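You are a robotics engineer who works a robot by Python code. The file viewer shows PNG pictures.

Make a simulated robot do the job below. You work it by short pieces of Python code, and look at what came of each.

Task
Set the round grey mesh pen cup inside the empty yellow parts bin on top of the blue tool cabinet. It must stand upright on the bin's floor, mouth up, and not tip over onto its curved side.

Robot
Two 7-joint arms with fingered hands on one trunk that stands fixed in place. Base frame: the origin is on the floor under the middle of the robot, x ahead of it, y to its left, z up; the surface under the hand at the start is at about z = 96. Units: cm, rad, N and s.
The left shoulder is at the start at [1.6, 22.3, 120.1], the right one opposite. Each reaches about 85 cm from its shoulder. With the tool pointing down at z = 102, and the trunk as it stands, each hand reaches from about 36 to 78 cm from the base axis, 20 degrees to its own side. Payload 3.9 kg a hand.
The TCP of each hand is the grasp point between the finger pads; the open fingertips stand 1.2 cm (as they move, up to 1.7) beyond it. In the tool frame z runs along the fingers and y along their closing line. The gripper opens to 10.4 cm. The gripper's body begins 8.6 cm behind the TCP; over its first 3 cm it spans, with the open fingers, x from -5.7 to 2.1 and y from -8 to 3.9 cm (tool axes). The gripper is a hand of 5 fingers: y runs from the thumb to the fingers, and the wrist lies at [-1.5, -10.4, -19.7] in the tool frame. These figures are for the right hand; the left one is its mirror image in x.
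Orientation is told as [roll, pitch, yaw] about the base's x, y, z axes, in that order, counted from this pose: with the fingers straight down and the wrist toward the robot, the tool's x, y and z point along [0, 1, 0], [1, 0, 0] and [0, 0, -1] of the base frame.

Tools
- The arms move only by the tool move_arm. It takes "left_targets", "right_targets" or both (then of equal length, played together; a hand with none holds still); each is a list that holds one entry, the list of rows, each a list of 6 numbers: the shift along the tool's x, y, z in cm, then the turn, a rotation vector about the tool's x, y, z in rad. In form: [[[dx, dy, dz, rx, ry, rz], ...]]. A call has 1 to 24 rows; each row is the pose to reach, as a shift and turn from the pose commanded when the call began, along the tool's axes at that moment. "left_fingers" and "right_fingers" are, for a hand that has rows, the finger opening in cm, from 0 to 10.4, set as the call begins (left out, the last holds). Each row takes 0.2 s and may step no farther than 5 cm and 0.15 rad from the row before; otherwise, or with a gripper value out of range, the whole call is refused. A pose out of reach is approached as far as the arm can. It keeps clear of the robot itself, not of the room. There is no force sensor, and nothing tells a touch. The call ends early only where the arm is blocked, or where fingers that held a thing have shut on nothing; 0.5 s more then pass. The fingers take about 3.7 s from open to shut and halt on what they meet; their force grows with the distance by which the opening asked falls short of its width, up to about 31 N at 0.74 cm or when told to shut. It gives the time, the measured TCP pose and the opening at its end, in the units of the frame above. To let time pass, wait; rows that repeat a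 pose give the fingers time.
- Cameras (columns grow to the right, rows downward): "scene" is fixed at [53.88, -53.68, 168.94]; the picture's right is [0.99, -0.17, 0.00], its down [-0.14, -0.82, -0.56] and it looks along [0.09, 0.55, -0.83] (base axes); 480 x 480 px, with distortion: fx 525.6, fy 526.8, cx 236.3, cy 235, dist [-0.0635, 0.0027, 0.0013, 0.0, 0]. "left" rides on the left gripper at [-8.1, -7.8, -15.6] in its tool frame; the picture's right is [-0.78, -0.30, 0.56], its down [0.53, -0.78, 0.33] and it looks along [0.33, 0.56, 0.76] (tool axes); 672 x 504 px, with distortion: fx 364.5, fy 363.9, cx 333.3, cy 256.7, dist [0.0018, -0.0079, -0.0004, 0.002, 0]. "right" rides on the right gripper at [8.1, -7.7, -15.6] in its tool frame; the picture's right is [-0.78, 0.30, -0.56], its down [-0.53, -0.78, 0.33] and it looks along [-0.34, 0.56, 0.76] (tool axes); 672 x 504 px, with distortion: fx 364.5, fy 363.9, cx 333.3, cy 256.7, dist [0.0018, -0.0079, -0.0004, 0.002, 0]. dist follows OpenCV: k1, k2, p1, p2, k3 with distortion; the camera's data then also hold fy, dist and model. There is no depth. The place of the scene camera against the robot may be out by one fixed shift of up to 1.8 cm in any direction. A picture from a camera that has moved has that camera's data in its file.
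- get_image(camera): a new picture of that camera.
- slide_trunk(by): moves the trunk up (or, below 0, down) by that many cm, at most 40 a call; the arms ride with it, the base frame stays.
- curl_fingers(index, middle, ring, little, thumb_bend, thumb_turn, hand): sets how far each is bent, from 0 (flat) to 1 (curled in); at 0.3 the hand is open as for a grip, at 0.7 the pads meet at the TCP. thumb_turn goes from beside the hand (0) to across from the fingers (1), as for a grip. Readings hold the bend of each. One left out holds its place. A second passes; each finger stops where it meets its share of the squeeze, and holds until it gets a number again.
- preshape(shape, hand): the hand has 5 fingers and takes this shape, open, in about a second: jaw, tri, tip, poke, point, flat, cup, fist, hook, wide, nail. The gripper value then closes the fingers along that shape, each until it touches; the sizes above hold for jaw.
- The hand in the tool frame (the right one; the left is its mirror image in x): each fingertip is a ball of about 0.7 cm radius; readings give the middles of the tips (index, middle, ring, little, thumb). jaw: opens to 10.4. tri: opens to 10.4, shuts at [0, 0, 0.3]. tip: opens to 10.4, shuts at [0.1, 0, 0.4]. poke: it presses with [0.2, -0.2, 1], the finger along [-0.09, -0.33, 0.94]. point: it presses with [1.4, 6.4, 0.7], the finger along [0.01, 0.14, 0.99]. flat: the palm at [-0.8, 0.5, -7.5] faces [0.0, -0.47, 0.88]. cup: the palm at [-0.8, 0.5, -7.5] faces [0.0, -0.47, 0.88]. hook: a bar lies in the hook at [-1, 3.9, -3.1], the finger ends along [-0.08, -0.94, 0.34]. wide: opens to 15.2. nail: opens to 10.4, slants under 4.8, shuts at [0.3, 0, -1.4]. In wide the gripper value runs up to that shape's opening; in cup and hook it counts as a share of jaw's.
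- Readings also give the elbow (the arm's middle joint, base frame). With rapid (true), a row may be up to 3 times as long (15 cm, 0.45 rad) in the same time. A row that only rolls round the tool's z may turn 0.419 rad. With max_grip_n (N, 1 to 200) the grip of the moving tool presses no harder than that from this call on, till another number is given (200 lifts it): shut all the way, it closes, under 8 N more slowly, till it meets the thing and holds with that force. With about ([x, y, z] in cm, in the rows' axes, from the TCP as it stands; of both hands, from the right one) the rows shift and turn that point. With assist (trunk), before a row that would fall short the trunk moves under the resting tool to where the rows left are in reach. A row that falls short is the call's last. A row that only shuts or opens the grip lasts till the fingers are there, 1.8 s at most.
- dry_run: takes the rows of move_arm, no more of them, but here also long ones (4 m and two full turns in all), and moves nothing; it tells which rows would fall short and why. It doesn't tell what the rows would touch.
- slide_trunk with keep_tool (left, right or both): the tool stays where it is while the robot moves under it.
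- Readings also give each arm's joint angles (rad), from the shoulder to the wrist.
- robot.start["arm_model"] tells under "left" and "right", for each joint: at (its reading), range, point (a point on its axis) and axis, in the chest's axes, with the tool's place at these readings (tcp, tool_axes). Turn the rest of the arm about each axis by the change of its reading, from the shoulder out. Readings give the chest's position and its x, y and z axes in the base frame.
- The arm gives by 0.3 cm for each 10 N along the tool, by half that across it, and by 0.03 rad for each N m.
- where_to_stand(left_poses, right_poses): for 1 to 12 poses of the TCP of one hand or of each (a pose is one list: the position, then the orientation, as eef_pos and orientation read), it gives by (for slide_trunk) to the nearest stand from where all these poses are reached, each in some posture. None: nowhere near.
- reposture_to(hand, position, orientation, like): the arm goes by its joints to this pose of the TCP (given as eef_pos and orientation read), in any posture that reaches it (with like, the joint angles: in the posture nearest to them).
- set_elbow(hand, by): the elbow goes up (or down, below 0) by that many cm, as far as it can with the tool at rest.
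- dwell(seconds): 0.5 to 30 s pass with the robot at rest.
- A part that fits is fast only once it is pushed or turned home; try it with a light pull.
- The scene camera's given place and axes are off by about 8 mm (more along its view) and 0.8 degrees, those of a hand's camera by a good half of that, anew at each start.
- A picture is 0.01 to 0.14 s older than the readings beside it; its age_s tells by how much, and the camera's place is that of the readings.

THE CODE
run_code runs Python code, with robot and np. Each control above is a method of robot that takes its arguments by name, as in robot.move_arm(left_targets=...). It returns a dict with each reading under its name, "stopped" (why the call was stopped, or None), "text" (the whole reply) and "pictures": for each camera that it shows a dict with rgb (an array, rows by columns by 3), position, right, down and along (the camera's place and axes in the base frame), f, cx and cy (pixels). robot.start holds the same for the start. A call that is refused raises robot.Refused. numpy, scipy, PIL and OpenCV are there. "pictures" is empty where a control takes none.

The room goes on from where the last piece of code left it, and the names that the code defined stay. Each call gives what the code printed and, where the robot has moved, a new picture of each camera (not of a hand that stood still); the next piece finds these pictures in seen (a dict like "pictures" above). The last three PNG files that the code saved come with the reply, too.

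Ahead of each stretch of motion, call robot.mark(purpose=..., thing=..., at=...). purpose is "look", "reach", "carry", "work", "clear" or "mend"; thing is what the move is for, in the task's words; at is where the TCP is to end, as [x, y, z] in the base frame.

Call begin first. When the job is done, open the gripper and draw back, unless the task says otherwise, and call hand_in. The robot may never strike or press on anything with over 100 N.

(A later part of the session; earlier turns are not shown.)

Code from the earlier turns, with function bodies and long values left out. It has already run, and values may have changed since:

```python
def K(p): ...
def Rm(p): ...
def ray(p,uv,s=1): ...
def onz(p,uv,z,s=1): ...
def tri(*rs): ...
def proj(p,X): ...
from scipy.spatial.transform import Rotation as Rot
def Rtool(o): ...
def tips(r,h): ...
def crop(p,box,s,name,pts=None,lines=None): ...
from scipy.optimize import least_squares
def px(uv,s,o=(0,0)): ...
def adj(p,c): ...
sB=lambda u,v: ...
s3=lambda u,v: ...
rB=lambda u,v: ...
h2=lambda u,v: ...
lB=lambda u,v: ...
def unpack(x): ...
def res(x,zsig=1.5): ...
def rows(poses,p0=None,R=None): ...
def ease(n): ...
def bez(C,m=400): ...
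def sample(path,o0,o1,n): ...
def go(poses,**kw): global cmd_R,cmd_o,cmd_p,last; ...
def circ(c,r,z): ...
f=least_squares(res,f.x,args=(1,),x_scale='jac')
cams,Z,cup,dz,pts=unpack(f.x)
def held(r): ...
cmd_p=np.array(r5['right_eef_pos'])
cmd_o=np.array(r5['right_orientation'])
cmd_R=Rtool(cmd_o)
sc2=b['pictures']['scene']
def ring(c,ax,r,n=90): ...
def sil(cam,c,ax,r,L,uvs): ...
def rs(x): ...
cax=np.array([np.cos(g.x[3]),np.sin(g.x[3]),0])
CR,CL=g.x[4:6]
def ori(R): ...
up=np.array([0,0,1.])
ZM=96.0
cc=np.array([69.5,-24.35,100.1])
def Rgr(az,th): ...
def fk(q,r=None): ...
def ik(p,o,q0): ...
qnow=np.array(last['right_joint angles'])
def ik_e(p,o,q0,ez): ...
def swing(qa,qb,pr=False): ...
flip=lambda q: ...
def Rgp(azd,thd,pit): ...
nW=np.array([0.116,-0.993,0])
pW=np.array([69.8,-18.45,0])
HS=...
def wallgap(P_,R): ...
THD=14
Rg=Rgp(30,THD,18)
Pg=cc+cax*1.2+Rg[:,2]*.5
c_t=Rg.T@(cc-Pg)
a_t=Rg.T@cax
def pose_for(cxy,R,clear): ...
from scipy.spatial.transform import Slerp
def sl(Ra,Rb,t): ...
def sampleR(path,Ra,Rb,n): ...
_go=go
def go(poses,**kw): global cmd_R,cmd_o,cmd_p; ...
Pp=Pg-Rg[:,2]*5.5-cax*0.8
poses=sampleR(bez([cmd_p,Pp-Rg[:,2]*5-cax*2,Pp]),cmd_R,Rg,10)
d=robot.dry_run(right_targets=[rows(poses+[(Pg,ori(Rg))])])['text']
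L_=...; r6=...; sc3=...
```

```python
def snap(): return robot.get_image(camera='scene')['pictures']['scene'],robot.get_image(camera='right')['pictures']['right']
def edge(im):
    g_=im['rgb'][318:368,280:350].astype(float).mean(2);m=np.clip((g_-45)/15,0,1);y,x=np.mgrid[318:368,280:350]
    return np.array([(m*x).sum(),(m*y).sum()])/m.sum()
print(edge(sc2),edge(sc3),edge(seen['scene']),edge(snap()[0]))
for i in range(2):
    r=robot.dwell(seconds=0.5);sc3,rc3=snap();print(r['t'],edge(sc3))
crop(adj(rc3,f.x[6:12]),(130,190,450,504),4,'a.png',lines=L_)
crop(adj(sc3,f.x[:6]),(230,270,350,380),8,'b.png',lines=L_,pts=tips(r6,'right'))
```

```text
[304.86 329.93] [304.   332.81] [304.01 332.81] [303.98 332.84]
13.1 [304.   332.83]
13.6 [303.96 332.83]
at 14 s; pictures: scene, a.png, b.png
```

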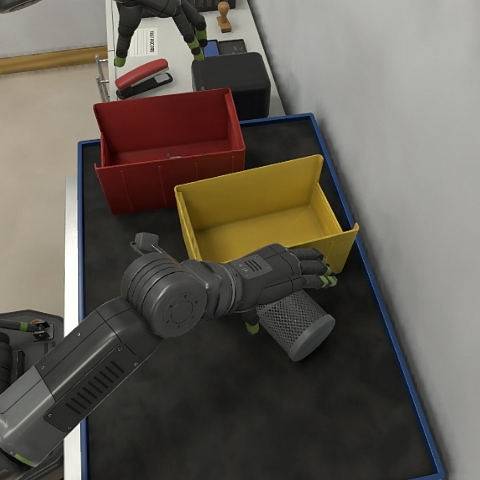

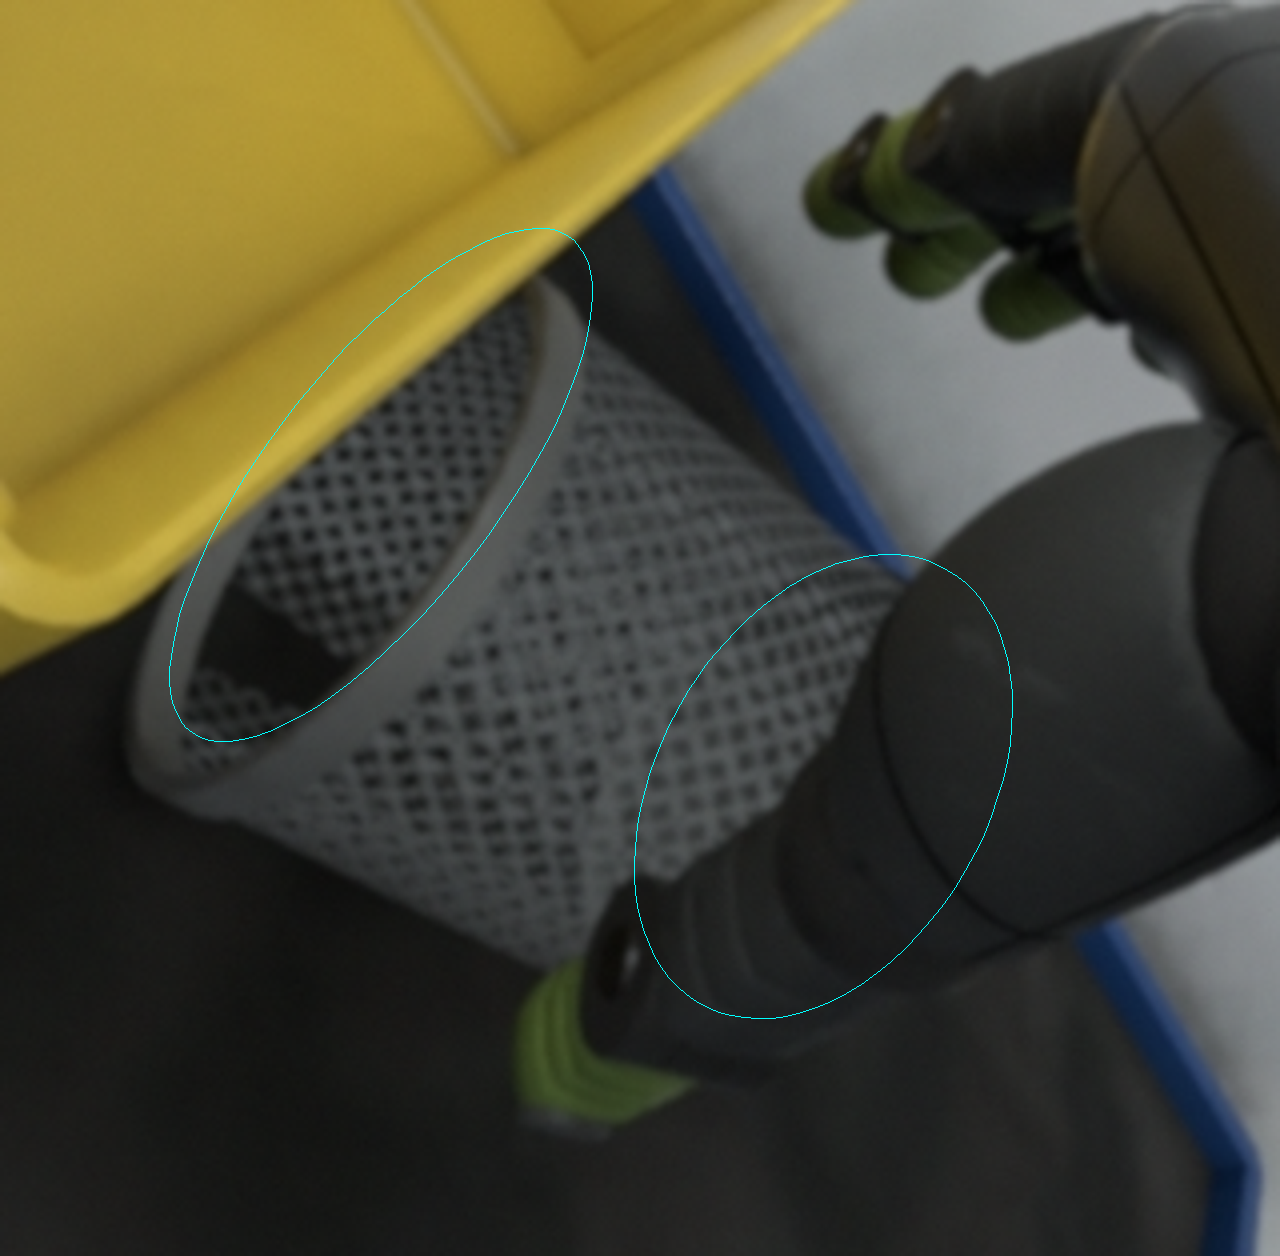

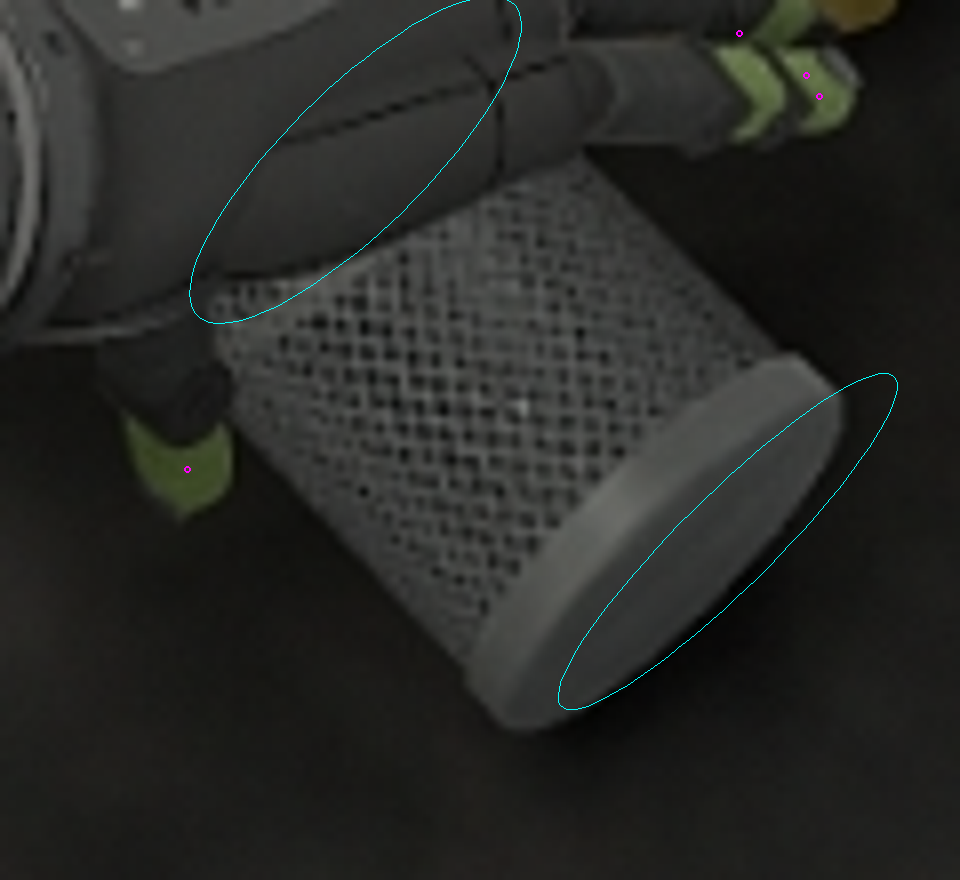

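```python
qs=adj(sc3,f.x[:6]);qr=adj(rc3,f.x[6:12])
so=[px(u,8,(230,270)) for u in [(466,683),(497,720),(525,732),(600,700),(700,625),(800,510),(844,420),(830,385),(798,354)]]
so_w=[px(u,8,(230,270)) for u in [(240,428),(450,655),(590,160),(770,350)]]
ro=[px(u,4,(130,190)) for u in [(128,740),(140,655),(170,585),(150,795),(205,820),(560,282)]]
ro_w=[px(u,4,(130,190)) for u in [(260,833),(530,965),(620,350),(880,560)]]
def rs(x):
    c=np.array(x[:3]);ax=np.array([np.cos(x[3]),np.sin(x[3]),0])
    return np.r_[sil(qs,c,ax,CR,CL,so),sil(qs,c,ax,3.88,CL,so_w),0.4*np.r_[sil(qr,c,ax,CR,CL,ro),sil(qr,c,ax,3.88,CL,ro_w)]]
g=least_squares(rs,[68,-25,100.1,2.1]);print(g.x,np.degrees(g.x[3]),g.fun)
cc=g.x[:3].copy();cax=np.array([np.cos(g.x[3]),np.sin(g.x[3]),0])
Rg=Rgp(28,THD,18);Pg=cc+cax*1.4+Rg[:,2]*.5
print(Pg,wallgap(Pg,Rg),'camera',Pg+Rg@[8.1,-7.7,-15.6],'cup in tool now',cmd_R.T@(cc-cmd_p))
```

```text
[ 68.54 -24.66 100.14   2.08] 119.35128112829344 [-0.15  0.08 -0.25  0.46  1.09  0.38 -0.64  0.21  0.1   0.81  0.43  0.11 -0.6   0.13  0.54  0.52  0.06 -0.32  0.02  0.13 -0.62  0.2   1.06]
[ 68.05 -23.48  99.67] (np.float64(1.01), np.float64(96.87)) camera [ 52.52 -18.56 109.83] cup in tool now [-0.27 -0.93  4.72]
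at 14 s; pictures: none, as the robot has not moved
```

```python
poses=sampleR(bez([cmd_p,Pg-Rg[:,2]*4.2-cax*0.5,Pg]),cmd_R,Rg,6)
d=robot.dry_run(right_targets=[rows(poses)])['text'];print(d)
if 'every row is in reach' in d:
    robot.mark(purpose='mend',thing='round grey mesh pen cup, fallen on its side',at=[float(v) for v in Pg])
    r7=go(poses)
    sc4,rc4=snap()
    L_=[ring(cc+cax*CL/2,cax,CR),ring(cc-cax*CL/2,cax,CR)]
    crop(adj(rc4,f.x[6:12]),(130,130,480,504),3,'a.png',lines=L_)
    crop(adj(sc4,f.x[:6]),(130,190,380,400),5,'b.png',lines=L_,pts=tips(r7,'right'))
```

```text
every row is in reach
right fingertips at the last pose, as now bent (base frame): [[72.8, -20.4, 101.0], [73.6, -21.9, 101.3], [74.2, -23.3, 102.0], [73.7, -24.7, 104.0], [63.1, -26.2, 97.6]]
stopped None t 15.5 cmd [ 68.05 -23.48  99.67]
right_eef_pos [68.16, -23.58, 99.58]
right_orientation [-0.241, -0.311, 0.485]
right_gripper_width 10.23
right_shape jaw
right_bend [0.31, 0.3, 0.3, 0.32, 0.3, 0.97]
right_fingertips [[0.65, 5.81, 0.31], [-1.12, 5.92, 0.43], [-2.79, 6.06, 0.06], [-4.26, 5.59, -1.81], [-0.02, -6.03, 0.24]]
right_joint angles [1.279, 0.744, -1.215, 1.382, -2.234, 0.744, -2.92]
right_elbow [26.01, -43.09, 112.73]
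right joints allow a turn about the tool's z of [2.443, 0.0]
chest position [-2.23, -0.18, 120.23]
at 16 s; pictures: scene, right, a.png, b.png
```

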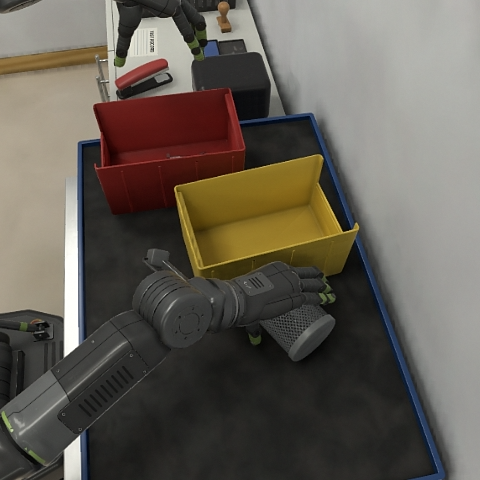

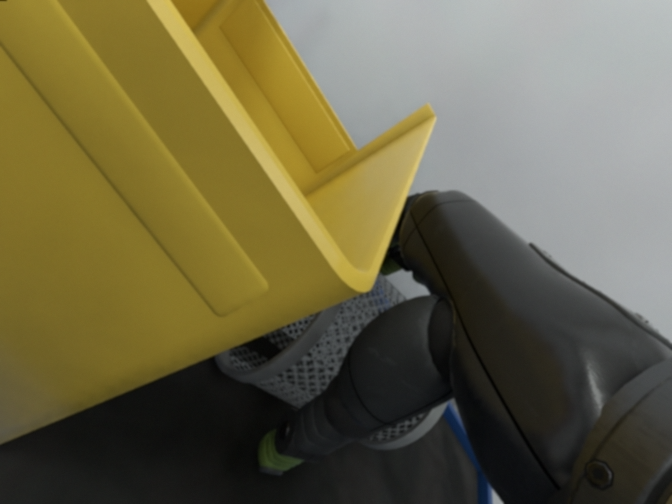

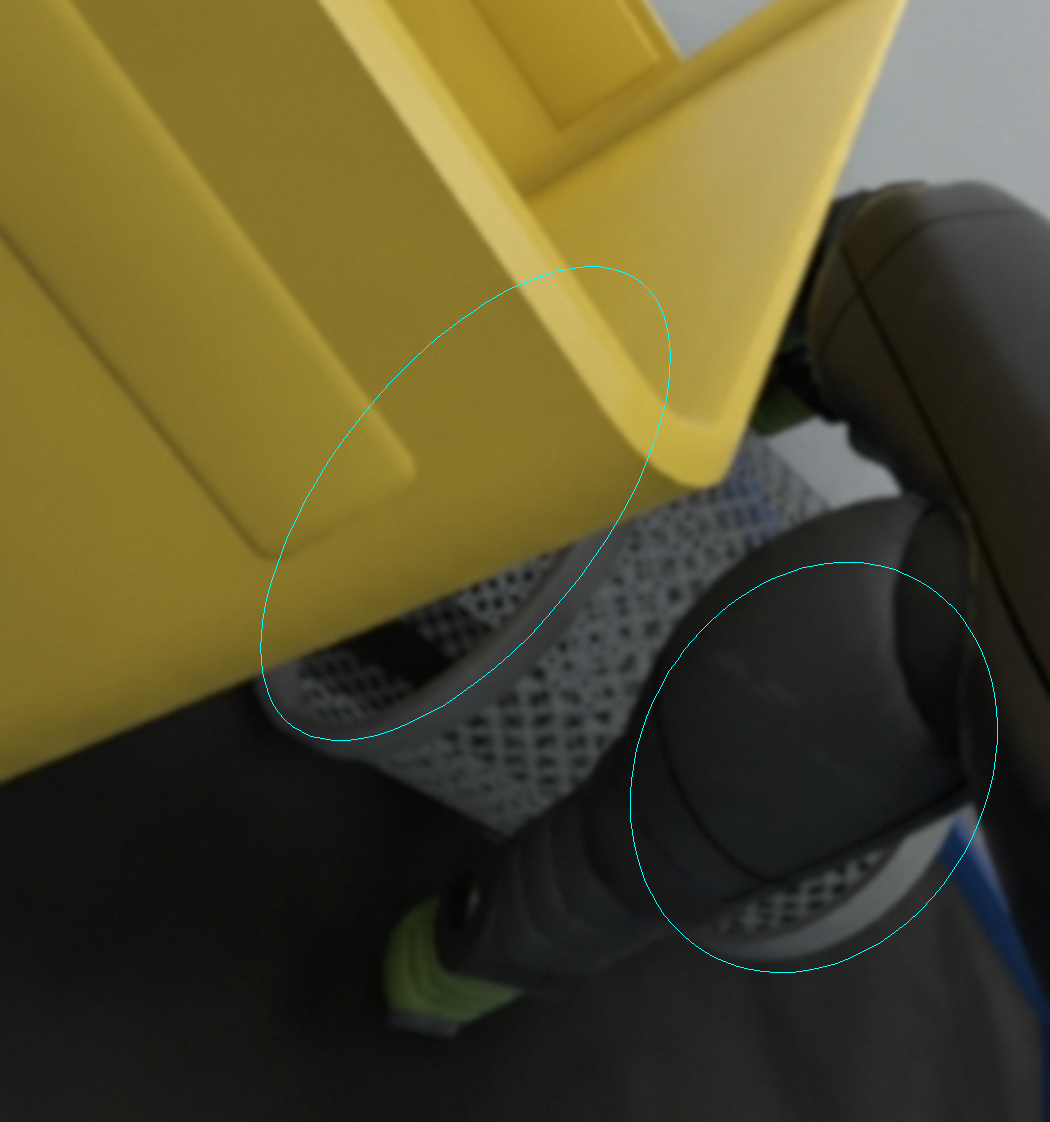

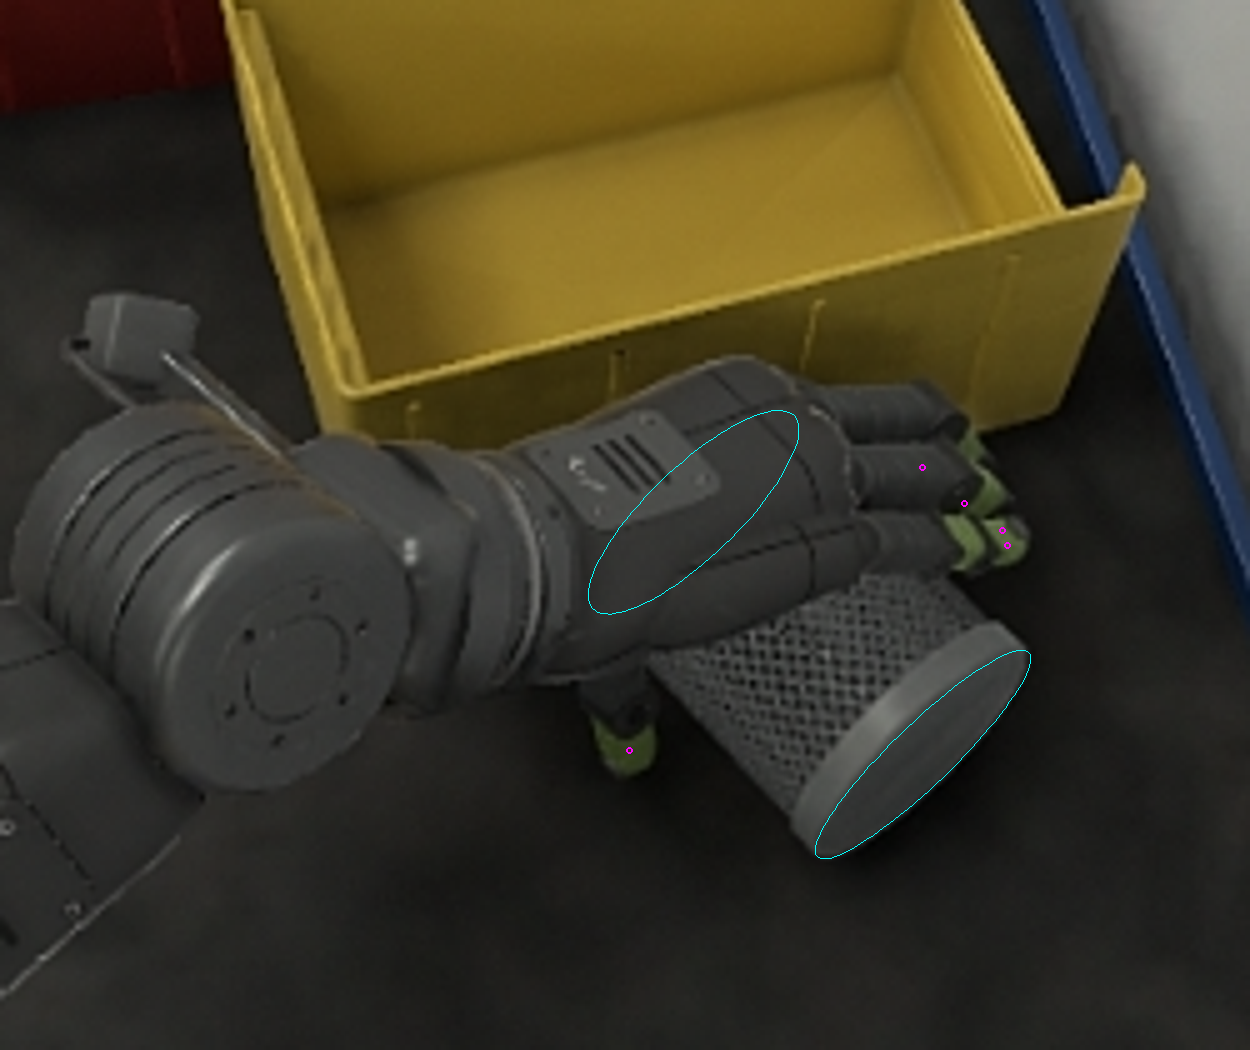

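```python
r8=go([(cmd_p,cmd_o)],right_fingers=6.0,max_grip_n=16)
sc5,rc5=snap()
crop(adj(rc5,f.x[6:12]),(180,230,480,504),4,'a.png',lines=L_)
crop(adj(sc5,f.x[:6]),(220,250,360,380),7,'b.png',lines=L_,pts=tips(r8,'right'))
T_=tips(r8,'right')-cc;print('tip distance from axis',np.linalg.norm(T_-np.outer(T_@cax,cax),axis=1))
```

```text
stopped None t 16.8 cmd [ 68.05 -23.48  99.67]
right_eef_pos [68.17, -23.58, 99.58]
right_orientation [-0.241, -0.311, 0.487]
right_gripper_width 7.18
right_shape jaw
right_bend [0.43, 0.42, 0.42, 0.44, 0.42, 0.99]
right_fingertips [[0.64, 4.18, 0.42], [-1.07, 4.37, 0.35], [-2.69, 4.37, -0.02], [-4.29, 4.18, -1.24], [0.08, -4.37, 0.3]]
right_joint angles [1.279, 0.744, -1.215, 1.382, -2.236, 0.744, -2.92]
right_elbow [25.8, -43.06, 112.8]
right joints allow a turn about the tool's z of [2.443, 0.0]
chest position [-2.21, -0.18, 120.23]
tip distance from axis [4.37 4.42 4.33 4.44 4.44]
at 17 s; pictures: scene, right, a.png, b.png
```

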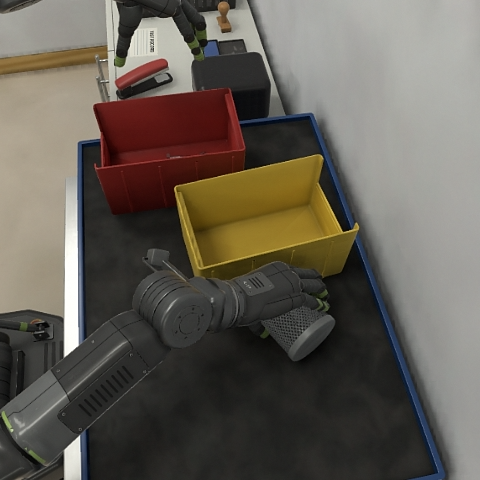

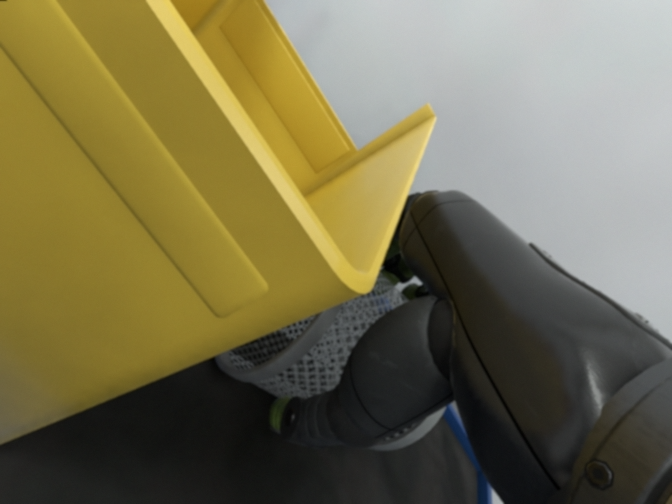

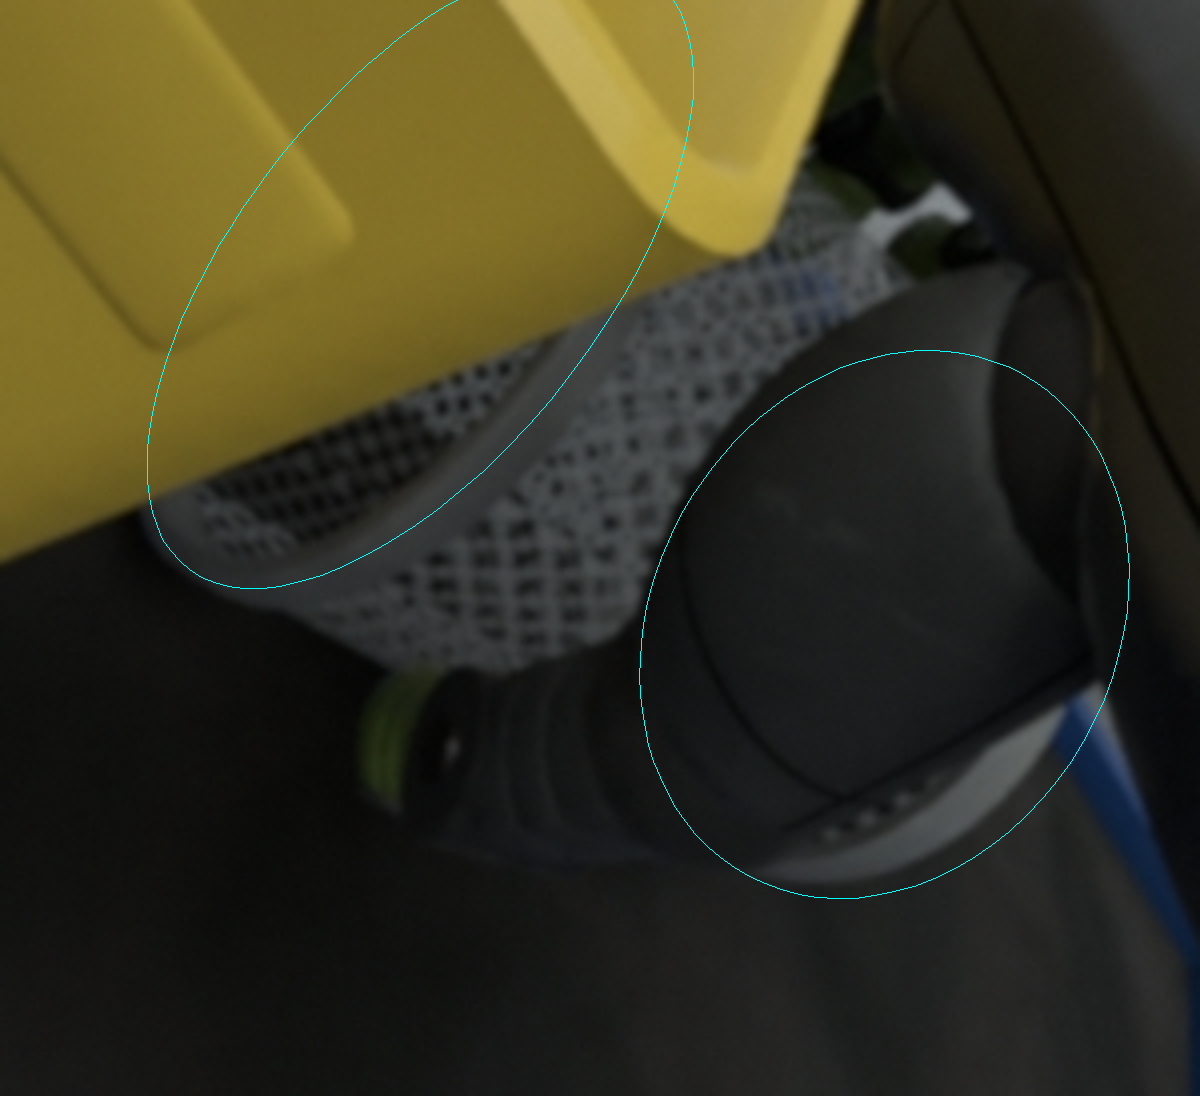

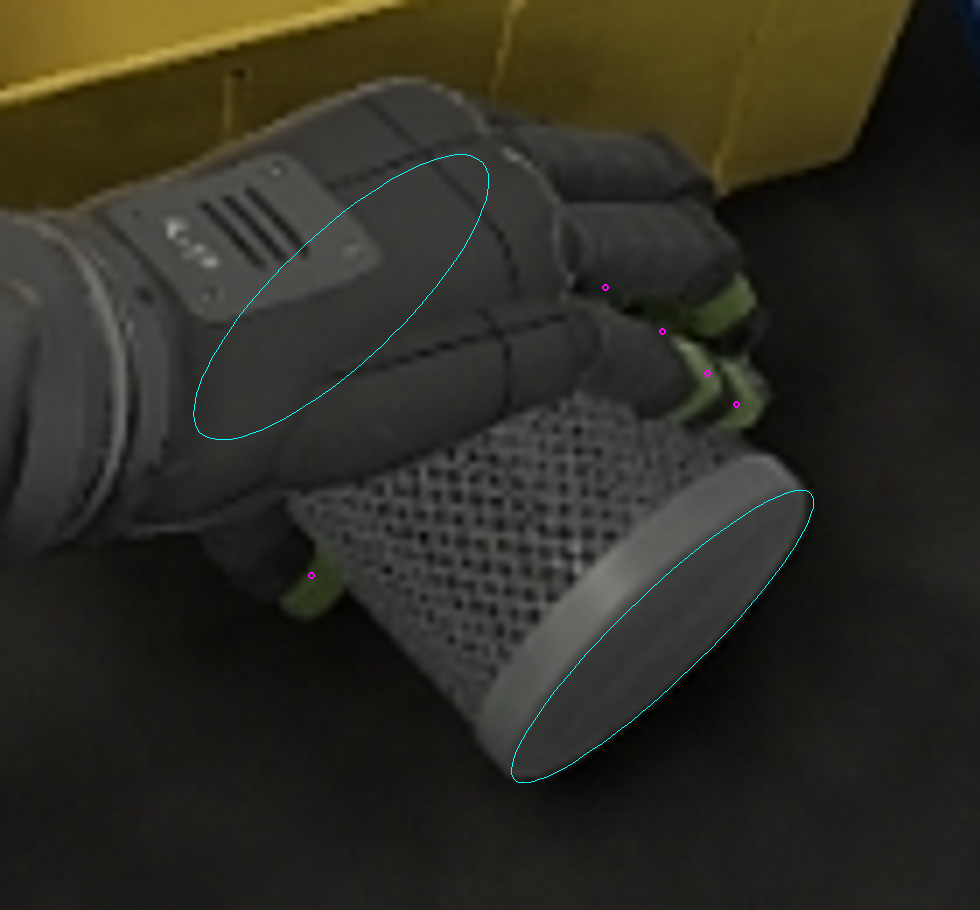

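```python
Rm8=Rtool(r8['right_orientation']);Pm8=np.array(r8['right_eef_pos'])
c_t=Rm8.T@(cc+[0,0,0.1]-Pm8);a_t=Rm8.T@cax;print(c_t,a_t)
def upright(R):
    a=R@a_t;v=np.cross(a,up);return Rot.from_rotvec(v/np.linalg.norm(v)*np.arccos(a@up)).as_matrix()@R
Rf=upright(Rgp(-25,THD-90,0));spot=np.array([63.5,-32.5]);ZM=96.1
ey=np.array([-np.sin(.116),np.cos(.116),0]);ex=np.array([np.cos(.116),np.sin(.116),0])
def bindist(X):
    d=X-np.array([67.0,-11.0,102.2]);q=np.abs(np.c_[d@ex,d@ey,d[:,2]])-[11.8,7.6,6.1];return np.linalg.norm(np.maximum(q,0),axis=1)
n=22;poses=[]
xy=bez([cc[:2],cc[:2]+[-0.3,-6],spot],401)
for u in ease(n):
    R=sl(cmd_R,Rf,u**1.15);poses.append(pose_for(xy[int(round(u**0.8*400))],R,0.15+1.5*min(1,u*7)))
q=np.array(r8['right_joint angles'])
for p,o in poses:
    R=Rtool(o);q,e=ik(p,o,q);c=p+R@c_t;a=R@a_t
    print(p,'hand',(bindist(p+HS[:,:3]@R.T)-HS[:,3]).min().round(1),'cam',bindist(p+np.linspace([8.1,-7.7,-15.6],[3,-7,-15],6)@R.T).min().round(1),'cup',bindist(ring(c+a*CL/2,a,CR)).min().round(1),q[4:],round(e,2),fk(q)[2][3])
print(robot.dry_run(right_targets=[rows(poses)])['text'])
```

```text
[-1.26  0.03 -0.39] [ 0.97 -0.02 -0.25]
[ 68.16 -23.79  99.74] hand 1.5 cam 3.2 cup 0.3 [-2.22  0.73 -2.94] 0.0 [ 26.05 -43.   113.  ]
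[ 68.14 -24.15 100.02] hand 2.0 cam 3.5 cup 0.7 [-2.2   0.73 -2.95] 0.0 [ 25.89 -43.22 113.1 ]
[ 68.09 -24.62 100.48] hand 2.6 cam 4.1 cup 1.2 [-2.16  0.72 -2.95] 0.0 [ 25.67 -43.53 113.24]
[ 68.02 -25.14 101.11] hand 3.5 cam 5.0 cup 1.7 [-2.12  0.72 -2.96] 0.0 [ 25.39 -43.89 113.4 ]
[ 67.92 -25.69 101.89] hand 4.3 cam 6.1 cup 2.3 [-2.06  0.72 -2.96] 0.0 [ 25.06 -44.29 113.55]
[ 67.78 -26.25 102.38] hand 5.1 cam 7.2 cup 2.8 [-2.    0.71 -2.95] 0.0 [ 24.65 -44.71 113.51]
[ 67.62 -26.8  102.78] hand 5.9 cam 8.4 cup 3.3 [-1.94  0.7  -2.94] 0.0 [ 24.2  -45.13 113.37]
[ 67.41 -27.36 103.19] hand 6.8 cam 9.7 cup 3.8 [-1.87  0.68 -2.93] 0.0 [ 23.68 -45.57 113.18]
[ 67.17 -27.9  103.59] hand 7.6 cam 11.1 cup 4.2 [-1.8   0.67 -2.91] 0.0 [ 23.13 -46.   112.91]
[ 66.91 -28.4  103.95] hand 8.5 cam 12.6 cup 4.7 [-1.73  0.65 -2.89] 0.0 [ 22.55 -46.41 112.57]
[ 66.61 -28.9  104.25] hand 8.6 cam 14.0 cup 5.1 [-1.66  0.63 -2.86] 0.0 [ 21.9  -46.83 112.16]
[ 66.3  -29.35 104.48] hand 8.6 cam 15.4 cup 5.5 [-1.59  0.61 -2.82] 0.0 [ 21.24 -47.21 111.69]
[ 65.96 -29.79 104.62] hand 8.5 cam 16.6 cup 6.0 [-1.52  0.58 -2.79] 0.0 [ 20.53 -47.57 111.18]
[ 65.61 -30.2  104.68] hand 8.5 cam 17.8 cup 6.5 [-1.45  0.56 -2.75] 0.0 [ 19.81 -47.9  110.63]
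[ 65.29 -30.55 104.65] hand 8.5 cam 18.9 cup 6.9 [-1.39  0.53 -2.72] 0.0 [ 19.11 -48.16 110.05]
[ 64.96 -30.88 104.55] hand 8.5 cam 19.7 cup 7.4 [-1.33  0.49 -2.69] 0.0 [ 18.43 -48.38 109.48]
[ 64.65 -31.17 104.4 ] hand 8.6 cam 20.5 cup 7.9 [-1.27  0.46 -2.66] 0.0 [ 17.79 -48.55 108.93]
[ 64.36 -31.42 104.22] hand 8.6 cam 21.1 cup 8.4 [-1.23  0.44 -2.64] 0.0 [ 17.22 -48.67 108.41]
[ 64.12 -31.61 104.04] hand 8.6 cam 21.5 cup 8.7 [-1.19  0.41 -2.62] 0.0 [ 16.74 -48.74 107.96]
[ 63.93 -31.76 103.88] hand 8.7 cam 21.8 cup 9.0 [-1.16  0.4  -2.61] 0.0 [ 16.38 -48.78 107.6 ]
[ 63.83 -31.84 103.77] hand 8.7 cam 22.0 cup 9.2 [-1.14  0.39 -2.6 ] 0.0 [ 16.16 -48.79 107.36]
[ 63.79 -31.87 103.74] hand 8.7 cam 22.1 cup 9.3 [-1.13  0.38 -2.6 ] 0.0 [ 16.08 -48.79 107.28]
every row is in reach
right fingertips at the last pose, as now bent (base frame): [[67.8, -33.2, 104.1], [67.8, -33.6, 102.4], [67.4, -34.3, 101.0], [66.6, -35.6, 99.7], [59.9, -29.8, 103.8]]
at 17 s; pictures: scene
```

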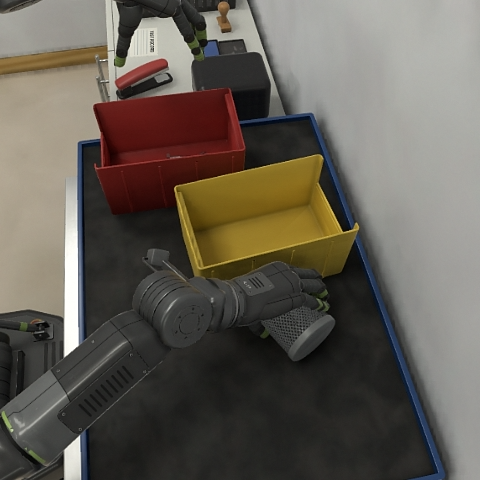

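```python
robot.mark(purpose='mend',thing='round grey mesh pen cup, to stand it upright again',at=[63.8,-31.9,102.1])
r9=go(poses)
sc6,rc6=snap()
def held(r):
    R=Rtool(r['right_orientation']);c=np.array(r['right_eef_pos'])+R@c_t;a=R@a_t
    return [ring(c+a*(CL/2-.15),a,3.97),ring(c-a*(CL/2-.85),a,3.97)]
crop(adj(rc6,f.x[6:12]),(180,190,480,504),4,'a.png',lines=held(r9))
crop(adj(sc6,f.x[:6]),(190,300,350,450),7,'b.png',lines=held(r9),pts=tips(r9,'right'))
```

```text
stopped None t 21.8 cmd [ 63.79 -31.87 103.74]
right_eef_pos [63.69, -31.95, 103.58]
right_orientation [1.324, 0.022, -0.433]
right_gripper_width 7.18
right_shape jaw
right_bend [0.43, 0.42, 0.42, 0.44, 0.42, 0.99]
right_fingertips [[0.64, 4.18, 0.42], [-1.07, 4.37, 0.35], [-2.76, 4.43, -0.01], [-4.29, 4.18, -1.24], [0.0, -4.41, 0.28]]
right_joint angles [0.782, 0.99, -0.723, 1.367, -1.131, 0.379, -2.597]
right_elbow [15.72, -48.98, 107.18]
right joints allow a turn about the tool's z of [1.92, -0.175]
chest position [-2.04, -0.08, 120.3]
at 22 s; pictures: scene, right, a.png, b.png
```

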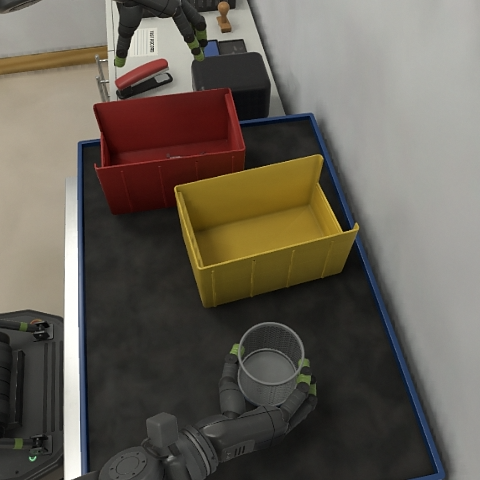

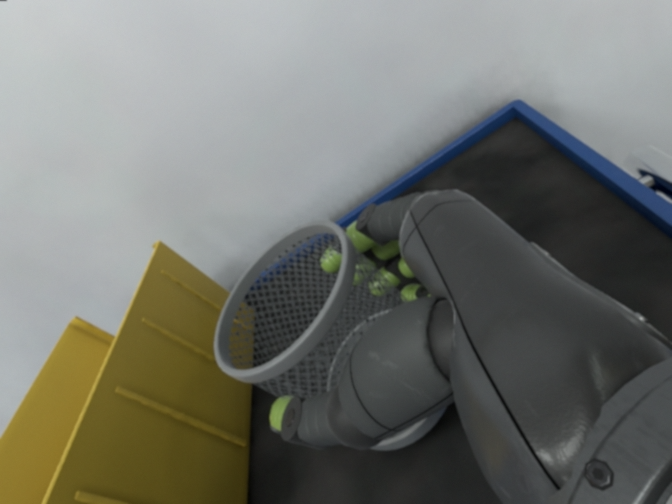

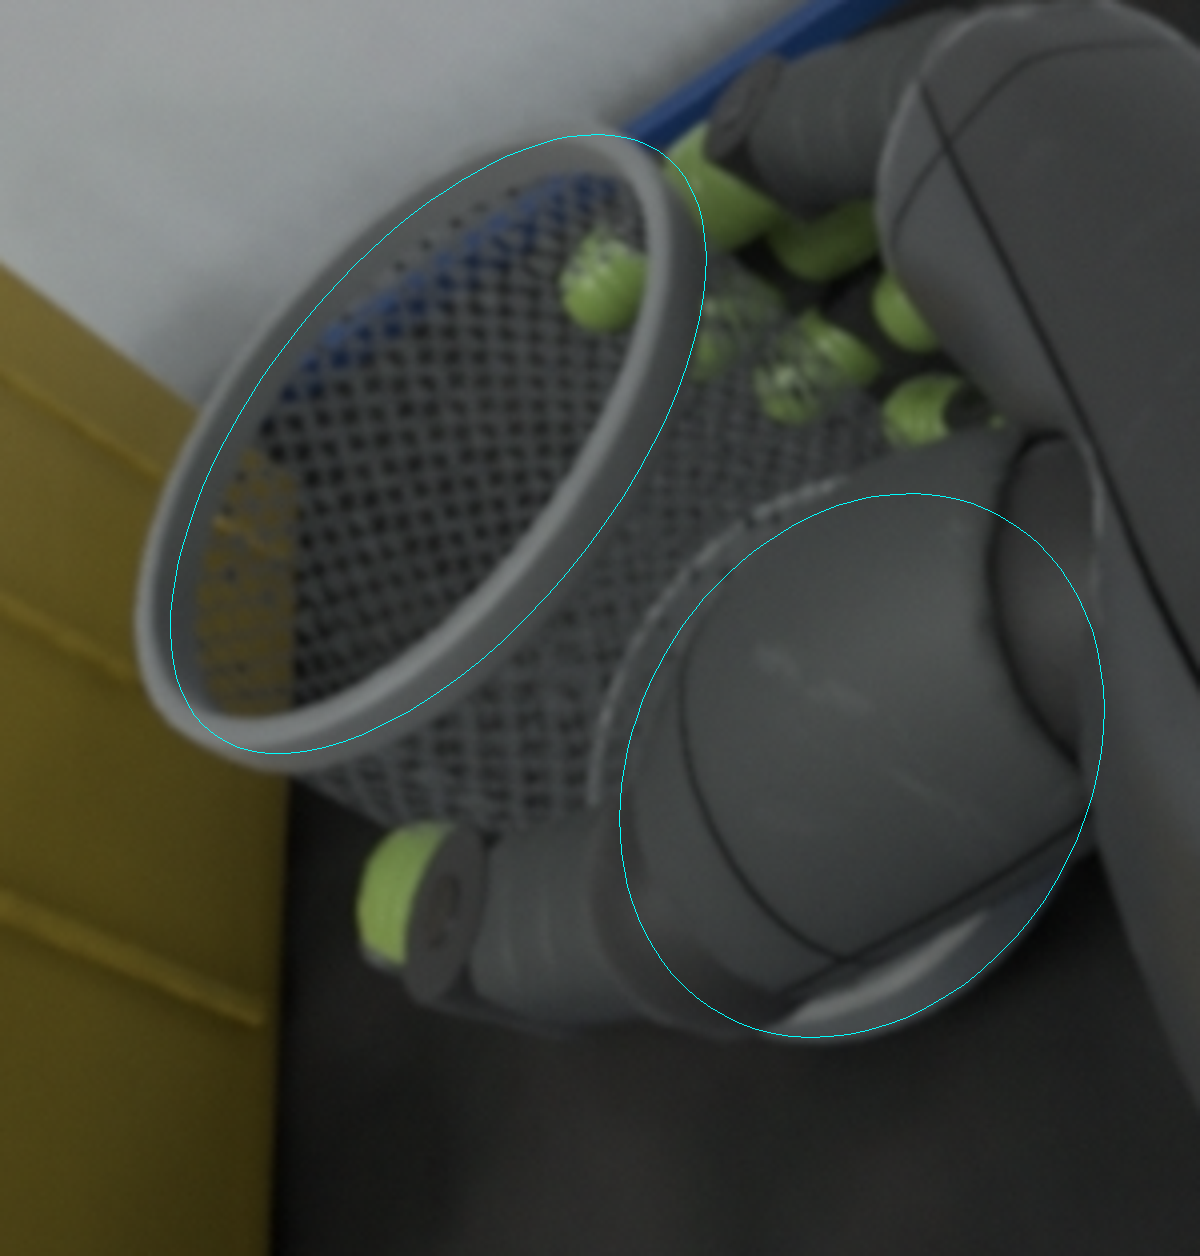

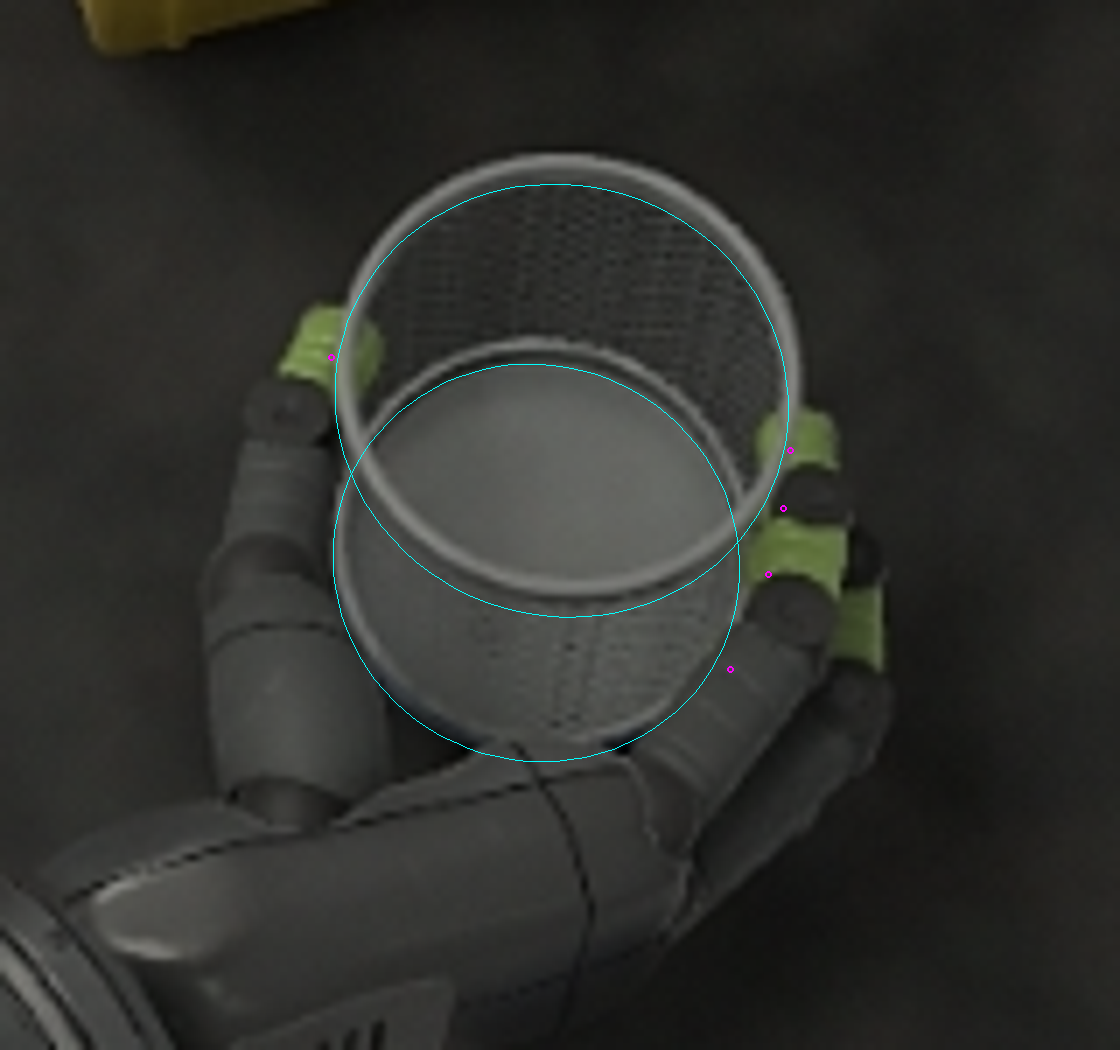

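```python
def fitcup(obs,x0):
    # x: rim centre, axis tilt
    def rs(x):
        a=np.array([x[3],x[4],1]);a/=np.linalg.norm(a);r=[]
        for cam,d,uvs in obs:
            c=x[:3]-a*d
            for uv in uvs:
                o,v=ray(cam,uv);X=o+v*((c-o)@a)/(v@a);r.append(np.linalg.norm(X-c)-3.97)
        return r
    s=least_squares(rs,x0);return s.x,np.abs(s.fun).max()
qs=adj(sc6,f.x[:6]);qr=adj(rc6,f.x[6:12]);DH=Z['ct']-Z['cb']
obs=[(qs,0,[px(u,7,(190,300)) for u in [(560,161),(343,370),(578,588),(794,380),(410,220),(725,222),(415,525),(725,535)]]),
     (qs,DH,[px(u,7,(190,300)) for u in [(540,344),(341,540),(410,388),(680,400),(732,490),(385,672)]]),
     (qr,0,[px(u,4,(180,190)) for u in [(590,135),(658,250),(148,620),(250,733),(500,602),(600,440),(380,700),(300,298),(440,180)]])]
x,e=fitcup(obs,np.array([63.5,-32.3,107.3,0,0]));print(x,np.degrees(x[3:]),e)
drop=x[2]-Z['ct']+0.1;print(drop)
if 1.2<drop<2.2 and np.abs(x[3:]).max()<0.07:
    T=cmd_p-up*drop
    robot.mark(purpose='mend',thing='round grey mesh pen cup, to stand it upright again',at=[float(v) for v in T])
    r10=go(sampleR(bez([cmd_p,T]),cmd_R,cmd_R,4))
    if r10['stopped'] is None: r11=go([(cmd_p,cmd_o)],right_fingers=10.4)
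    sc7,rc7=snap()
    crop(adj(sc7,f.x[:6]),(190,300,350,450),7,'b.png',pts=tips(last,'right'))
```

```text
[ 63.6  -32.18 107.28   0.     0.01] [0.13 0.51] 0.1232167732354692
1.8644469057653397
stopped None t 23.0 cmd [ 63.79 -31.87 101.87]
right_eef_pos [63.69, -31.94, 101.9]
right_orientation [1.324, 0.02, -0.434]
right_gripper_width 7.18
right_shape jaw
right_bend [0.43, 0.42, 0.42, 0.44, 0.42, 0.99]
right_fingertips [[0.64, 4.18, 0.42], [-1.07, 4.37, 0.35], [-2.76, 4.43, -0.01], [-4.29, 4.18, -1.24], [0.18, -4.36, 0.31]]
right_joint angles [0.738, 0.958, -0.682, 1.339, -1.103, 0.386, -2.67]
right_elbow [15.82, -48.42, 106.39]
right joints allow a turn about the tool's z of [1.92, -0.175]
chest position [-2.09, -0.03, 120.3]
stopped None t 24.8 cmd [ 63.79 -31.87 101.87]
right_eef_pos [63.84, -31.97, 101.77]
right_orientation [1.324, 0.022, -0.434]
right_gripper_width 9.82
right_shape jaw
right_bend [0.31, 0.3, 0.3, 0.31, 0.33, 0.97]
right_fingertips [[0.65, 5.62, 0.29], [-1.05, 5.9, 0.45], [-2.76, 6.05, -0.01], [-4.23, 5.77, -1.96], [0.04, -5.94, 0.17]]
right_joint angles [0.737, 0.956, -0.682, 1.337, -1.103, 0.386, -2.67]
right_elbow [15.98, -48.37, 106.02]
right joints allow a turn about the tool's z of [1.92, -0.175]
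chest position [-2.05, -0.07, 120.3]
at 26 s; pictures: scene, right, b.png
```

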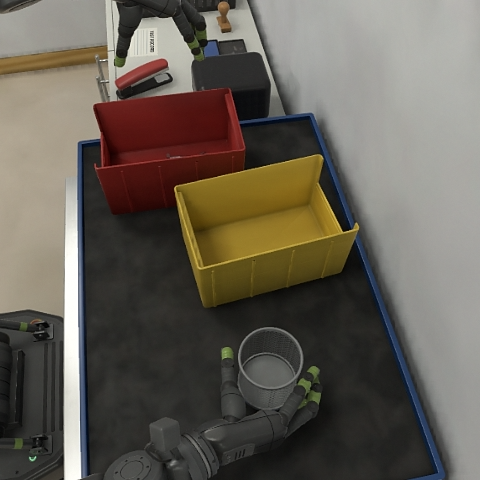

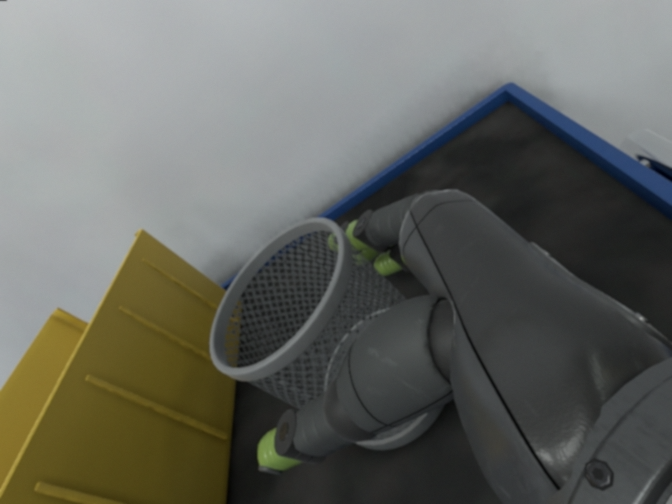

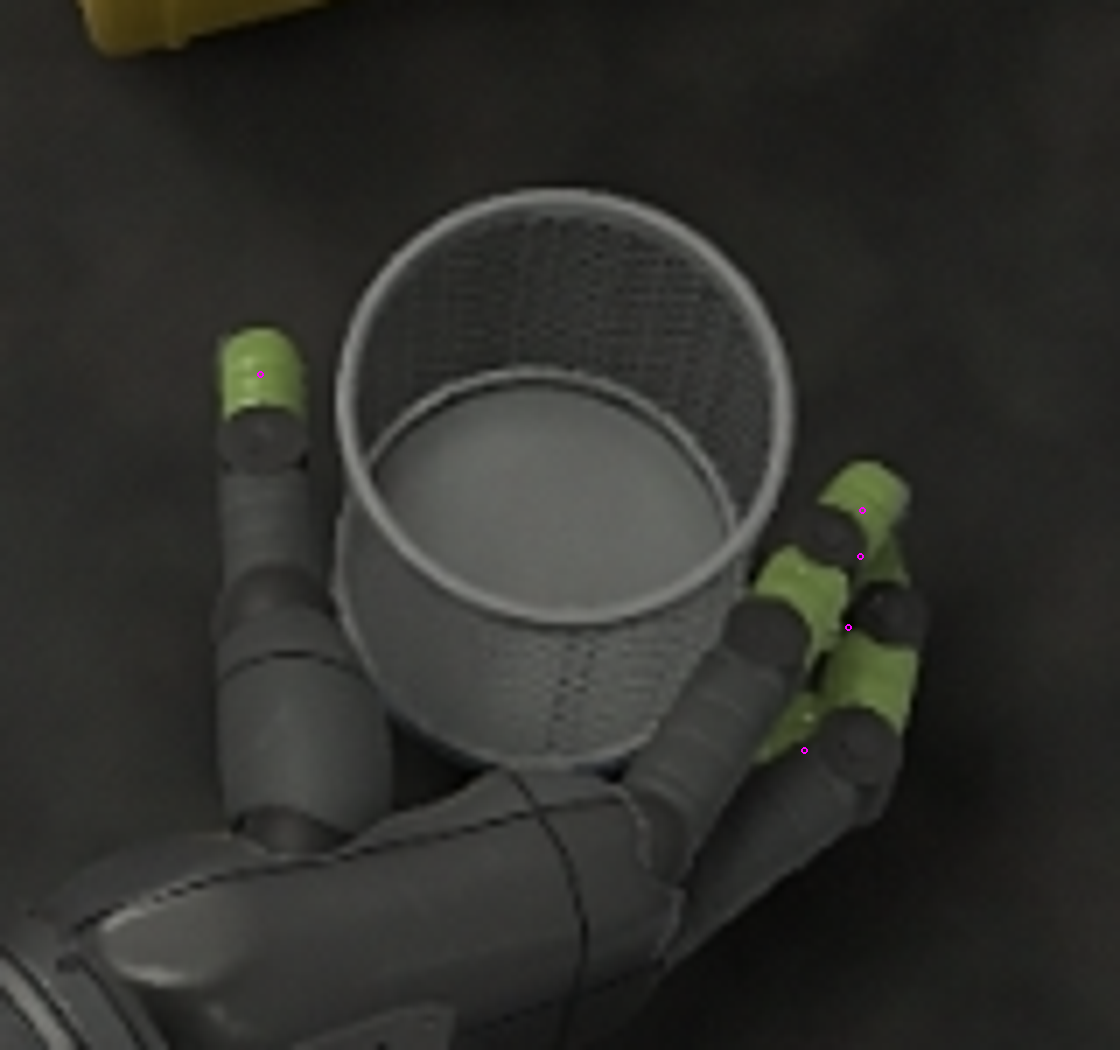

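```python
qs=adj(sc7,f.x[:6])
top=np.array([onz(qs,px(u,7,(190,300)),Z['ct']) for u in [(556,197),(344,405),(575,617),(785,412),(410,253),(715,255),(415,555),(718,563)]])
s=least_squares(lambda c:np.linalg.norm(top[:,:2]-c[:2],axis=1)-c[2],[63.6,-32.2,4]);print(s.x,s.fun)
cup2=s.x[:2].copy()
HS2=np.vstack([HS,[[-2.8,6,0,.75],[-2.8,6.4,-1.5,.8],[-2.9,5.6,-4,.9],[-4.3,5.7,-1.9,.75],[-4.4,4.8,-3.3,.8],[-4.5,3.9,-4.8,.9],[-4.6,2.5,-7.3,1.2],[-2,1.5,-8.3,1.5],[-4.3,0,-9,1.5],[-3,-2.5,-10,2],[0,-4.8,-3.1,.9]]])
def cupgap(p,R):
    X=p+HS2[:,:3]@R.T;r=np.linalg.norm(X[:,:2]-cup2,axis=1)-4.1;h=X[:,2]-105.7
    return (np.where((r>0)&(h>0),np.hypot(r,h),np.maximum(r,h))-HS2[:,3]).min()
Rt=Rtool([0,0,0]);Pa=np.array([cup2[0]+0.1,cup2[1]+0.7,107.6])
back=-cmd_R[:,2].copy();back[2]=0;back/=np.linalg.norm(back)
path=bez([cmd_p,cmd_p+back*4.5+up*2.5,Pa+back*3+up*2.5,Pa]);n=18
poses=[(p,ori(sl(cmd_R,Rt,min(1,u**1.2)))) for (p,_),u in zip(sample(path,[0]*3,[0]*3,n),ease(n))]
print(round(cupgap(cmd_p,cmd_R),2),[round(float(cupgap(p,Rtool(o))),1) for p,o in poses])
print('max step',max((Rot.from_matrix(Rtool(a[1]).T@Rtool(b[1]))).magnitude() for a,b in zip(poses,poses[1:])))
print(robot.dry_run(right_targets=[rows(poses+[(Pa-up*4.1,[0,0,0]),(Pa+up*10,[0,0,0]),([67,-9.9,118],[0,0,.11]),([67,-9.9,103.7],[0,0,.11])])])['text'])
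```

```text
[ 63.66 -32.1    3.96] [-0.02  0.02 -0.   -0.01 -0.01  0.03 -0.   -0.  ]
0.29 [0.3, 0.4, 0.5, 0.6, 0.6, 0.7, 0.7, 0.7, 0.8, 1.1, 1.4, 1.7, 1.9, 1.9, 1.8, 1.7, 1.7, 1.6]
max step 0.12255116826232824
every row is in reach
right fingertips at the last pose, as now bent (base frame): [[72.6, -8.7, 103.3], [73.0, -10.4, 103.2], [73.2, -12.0, 103.6], [73.1, -13.6, 105.6], [61.0, -10.6, 103.4]]
at 28 s; pictures: scene
```

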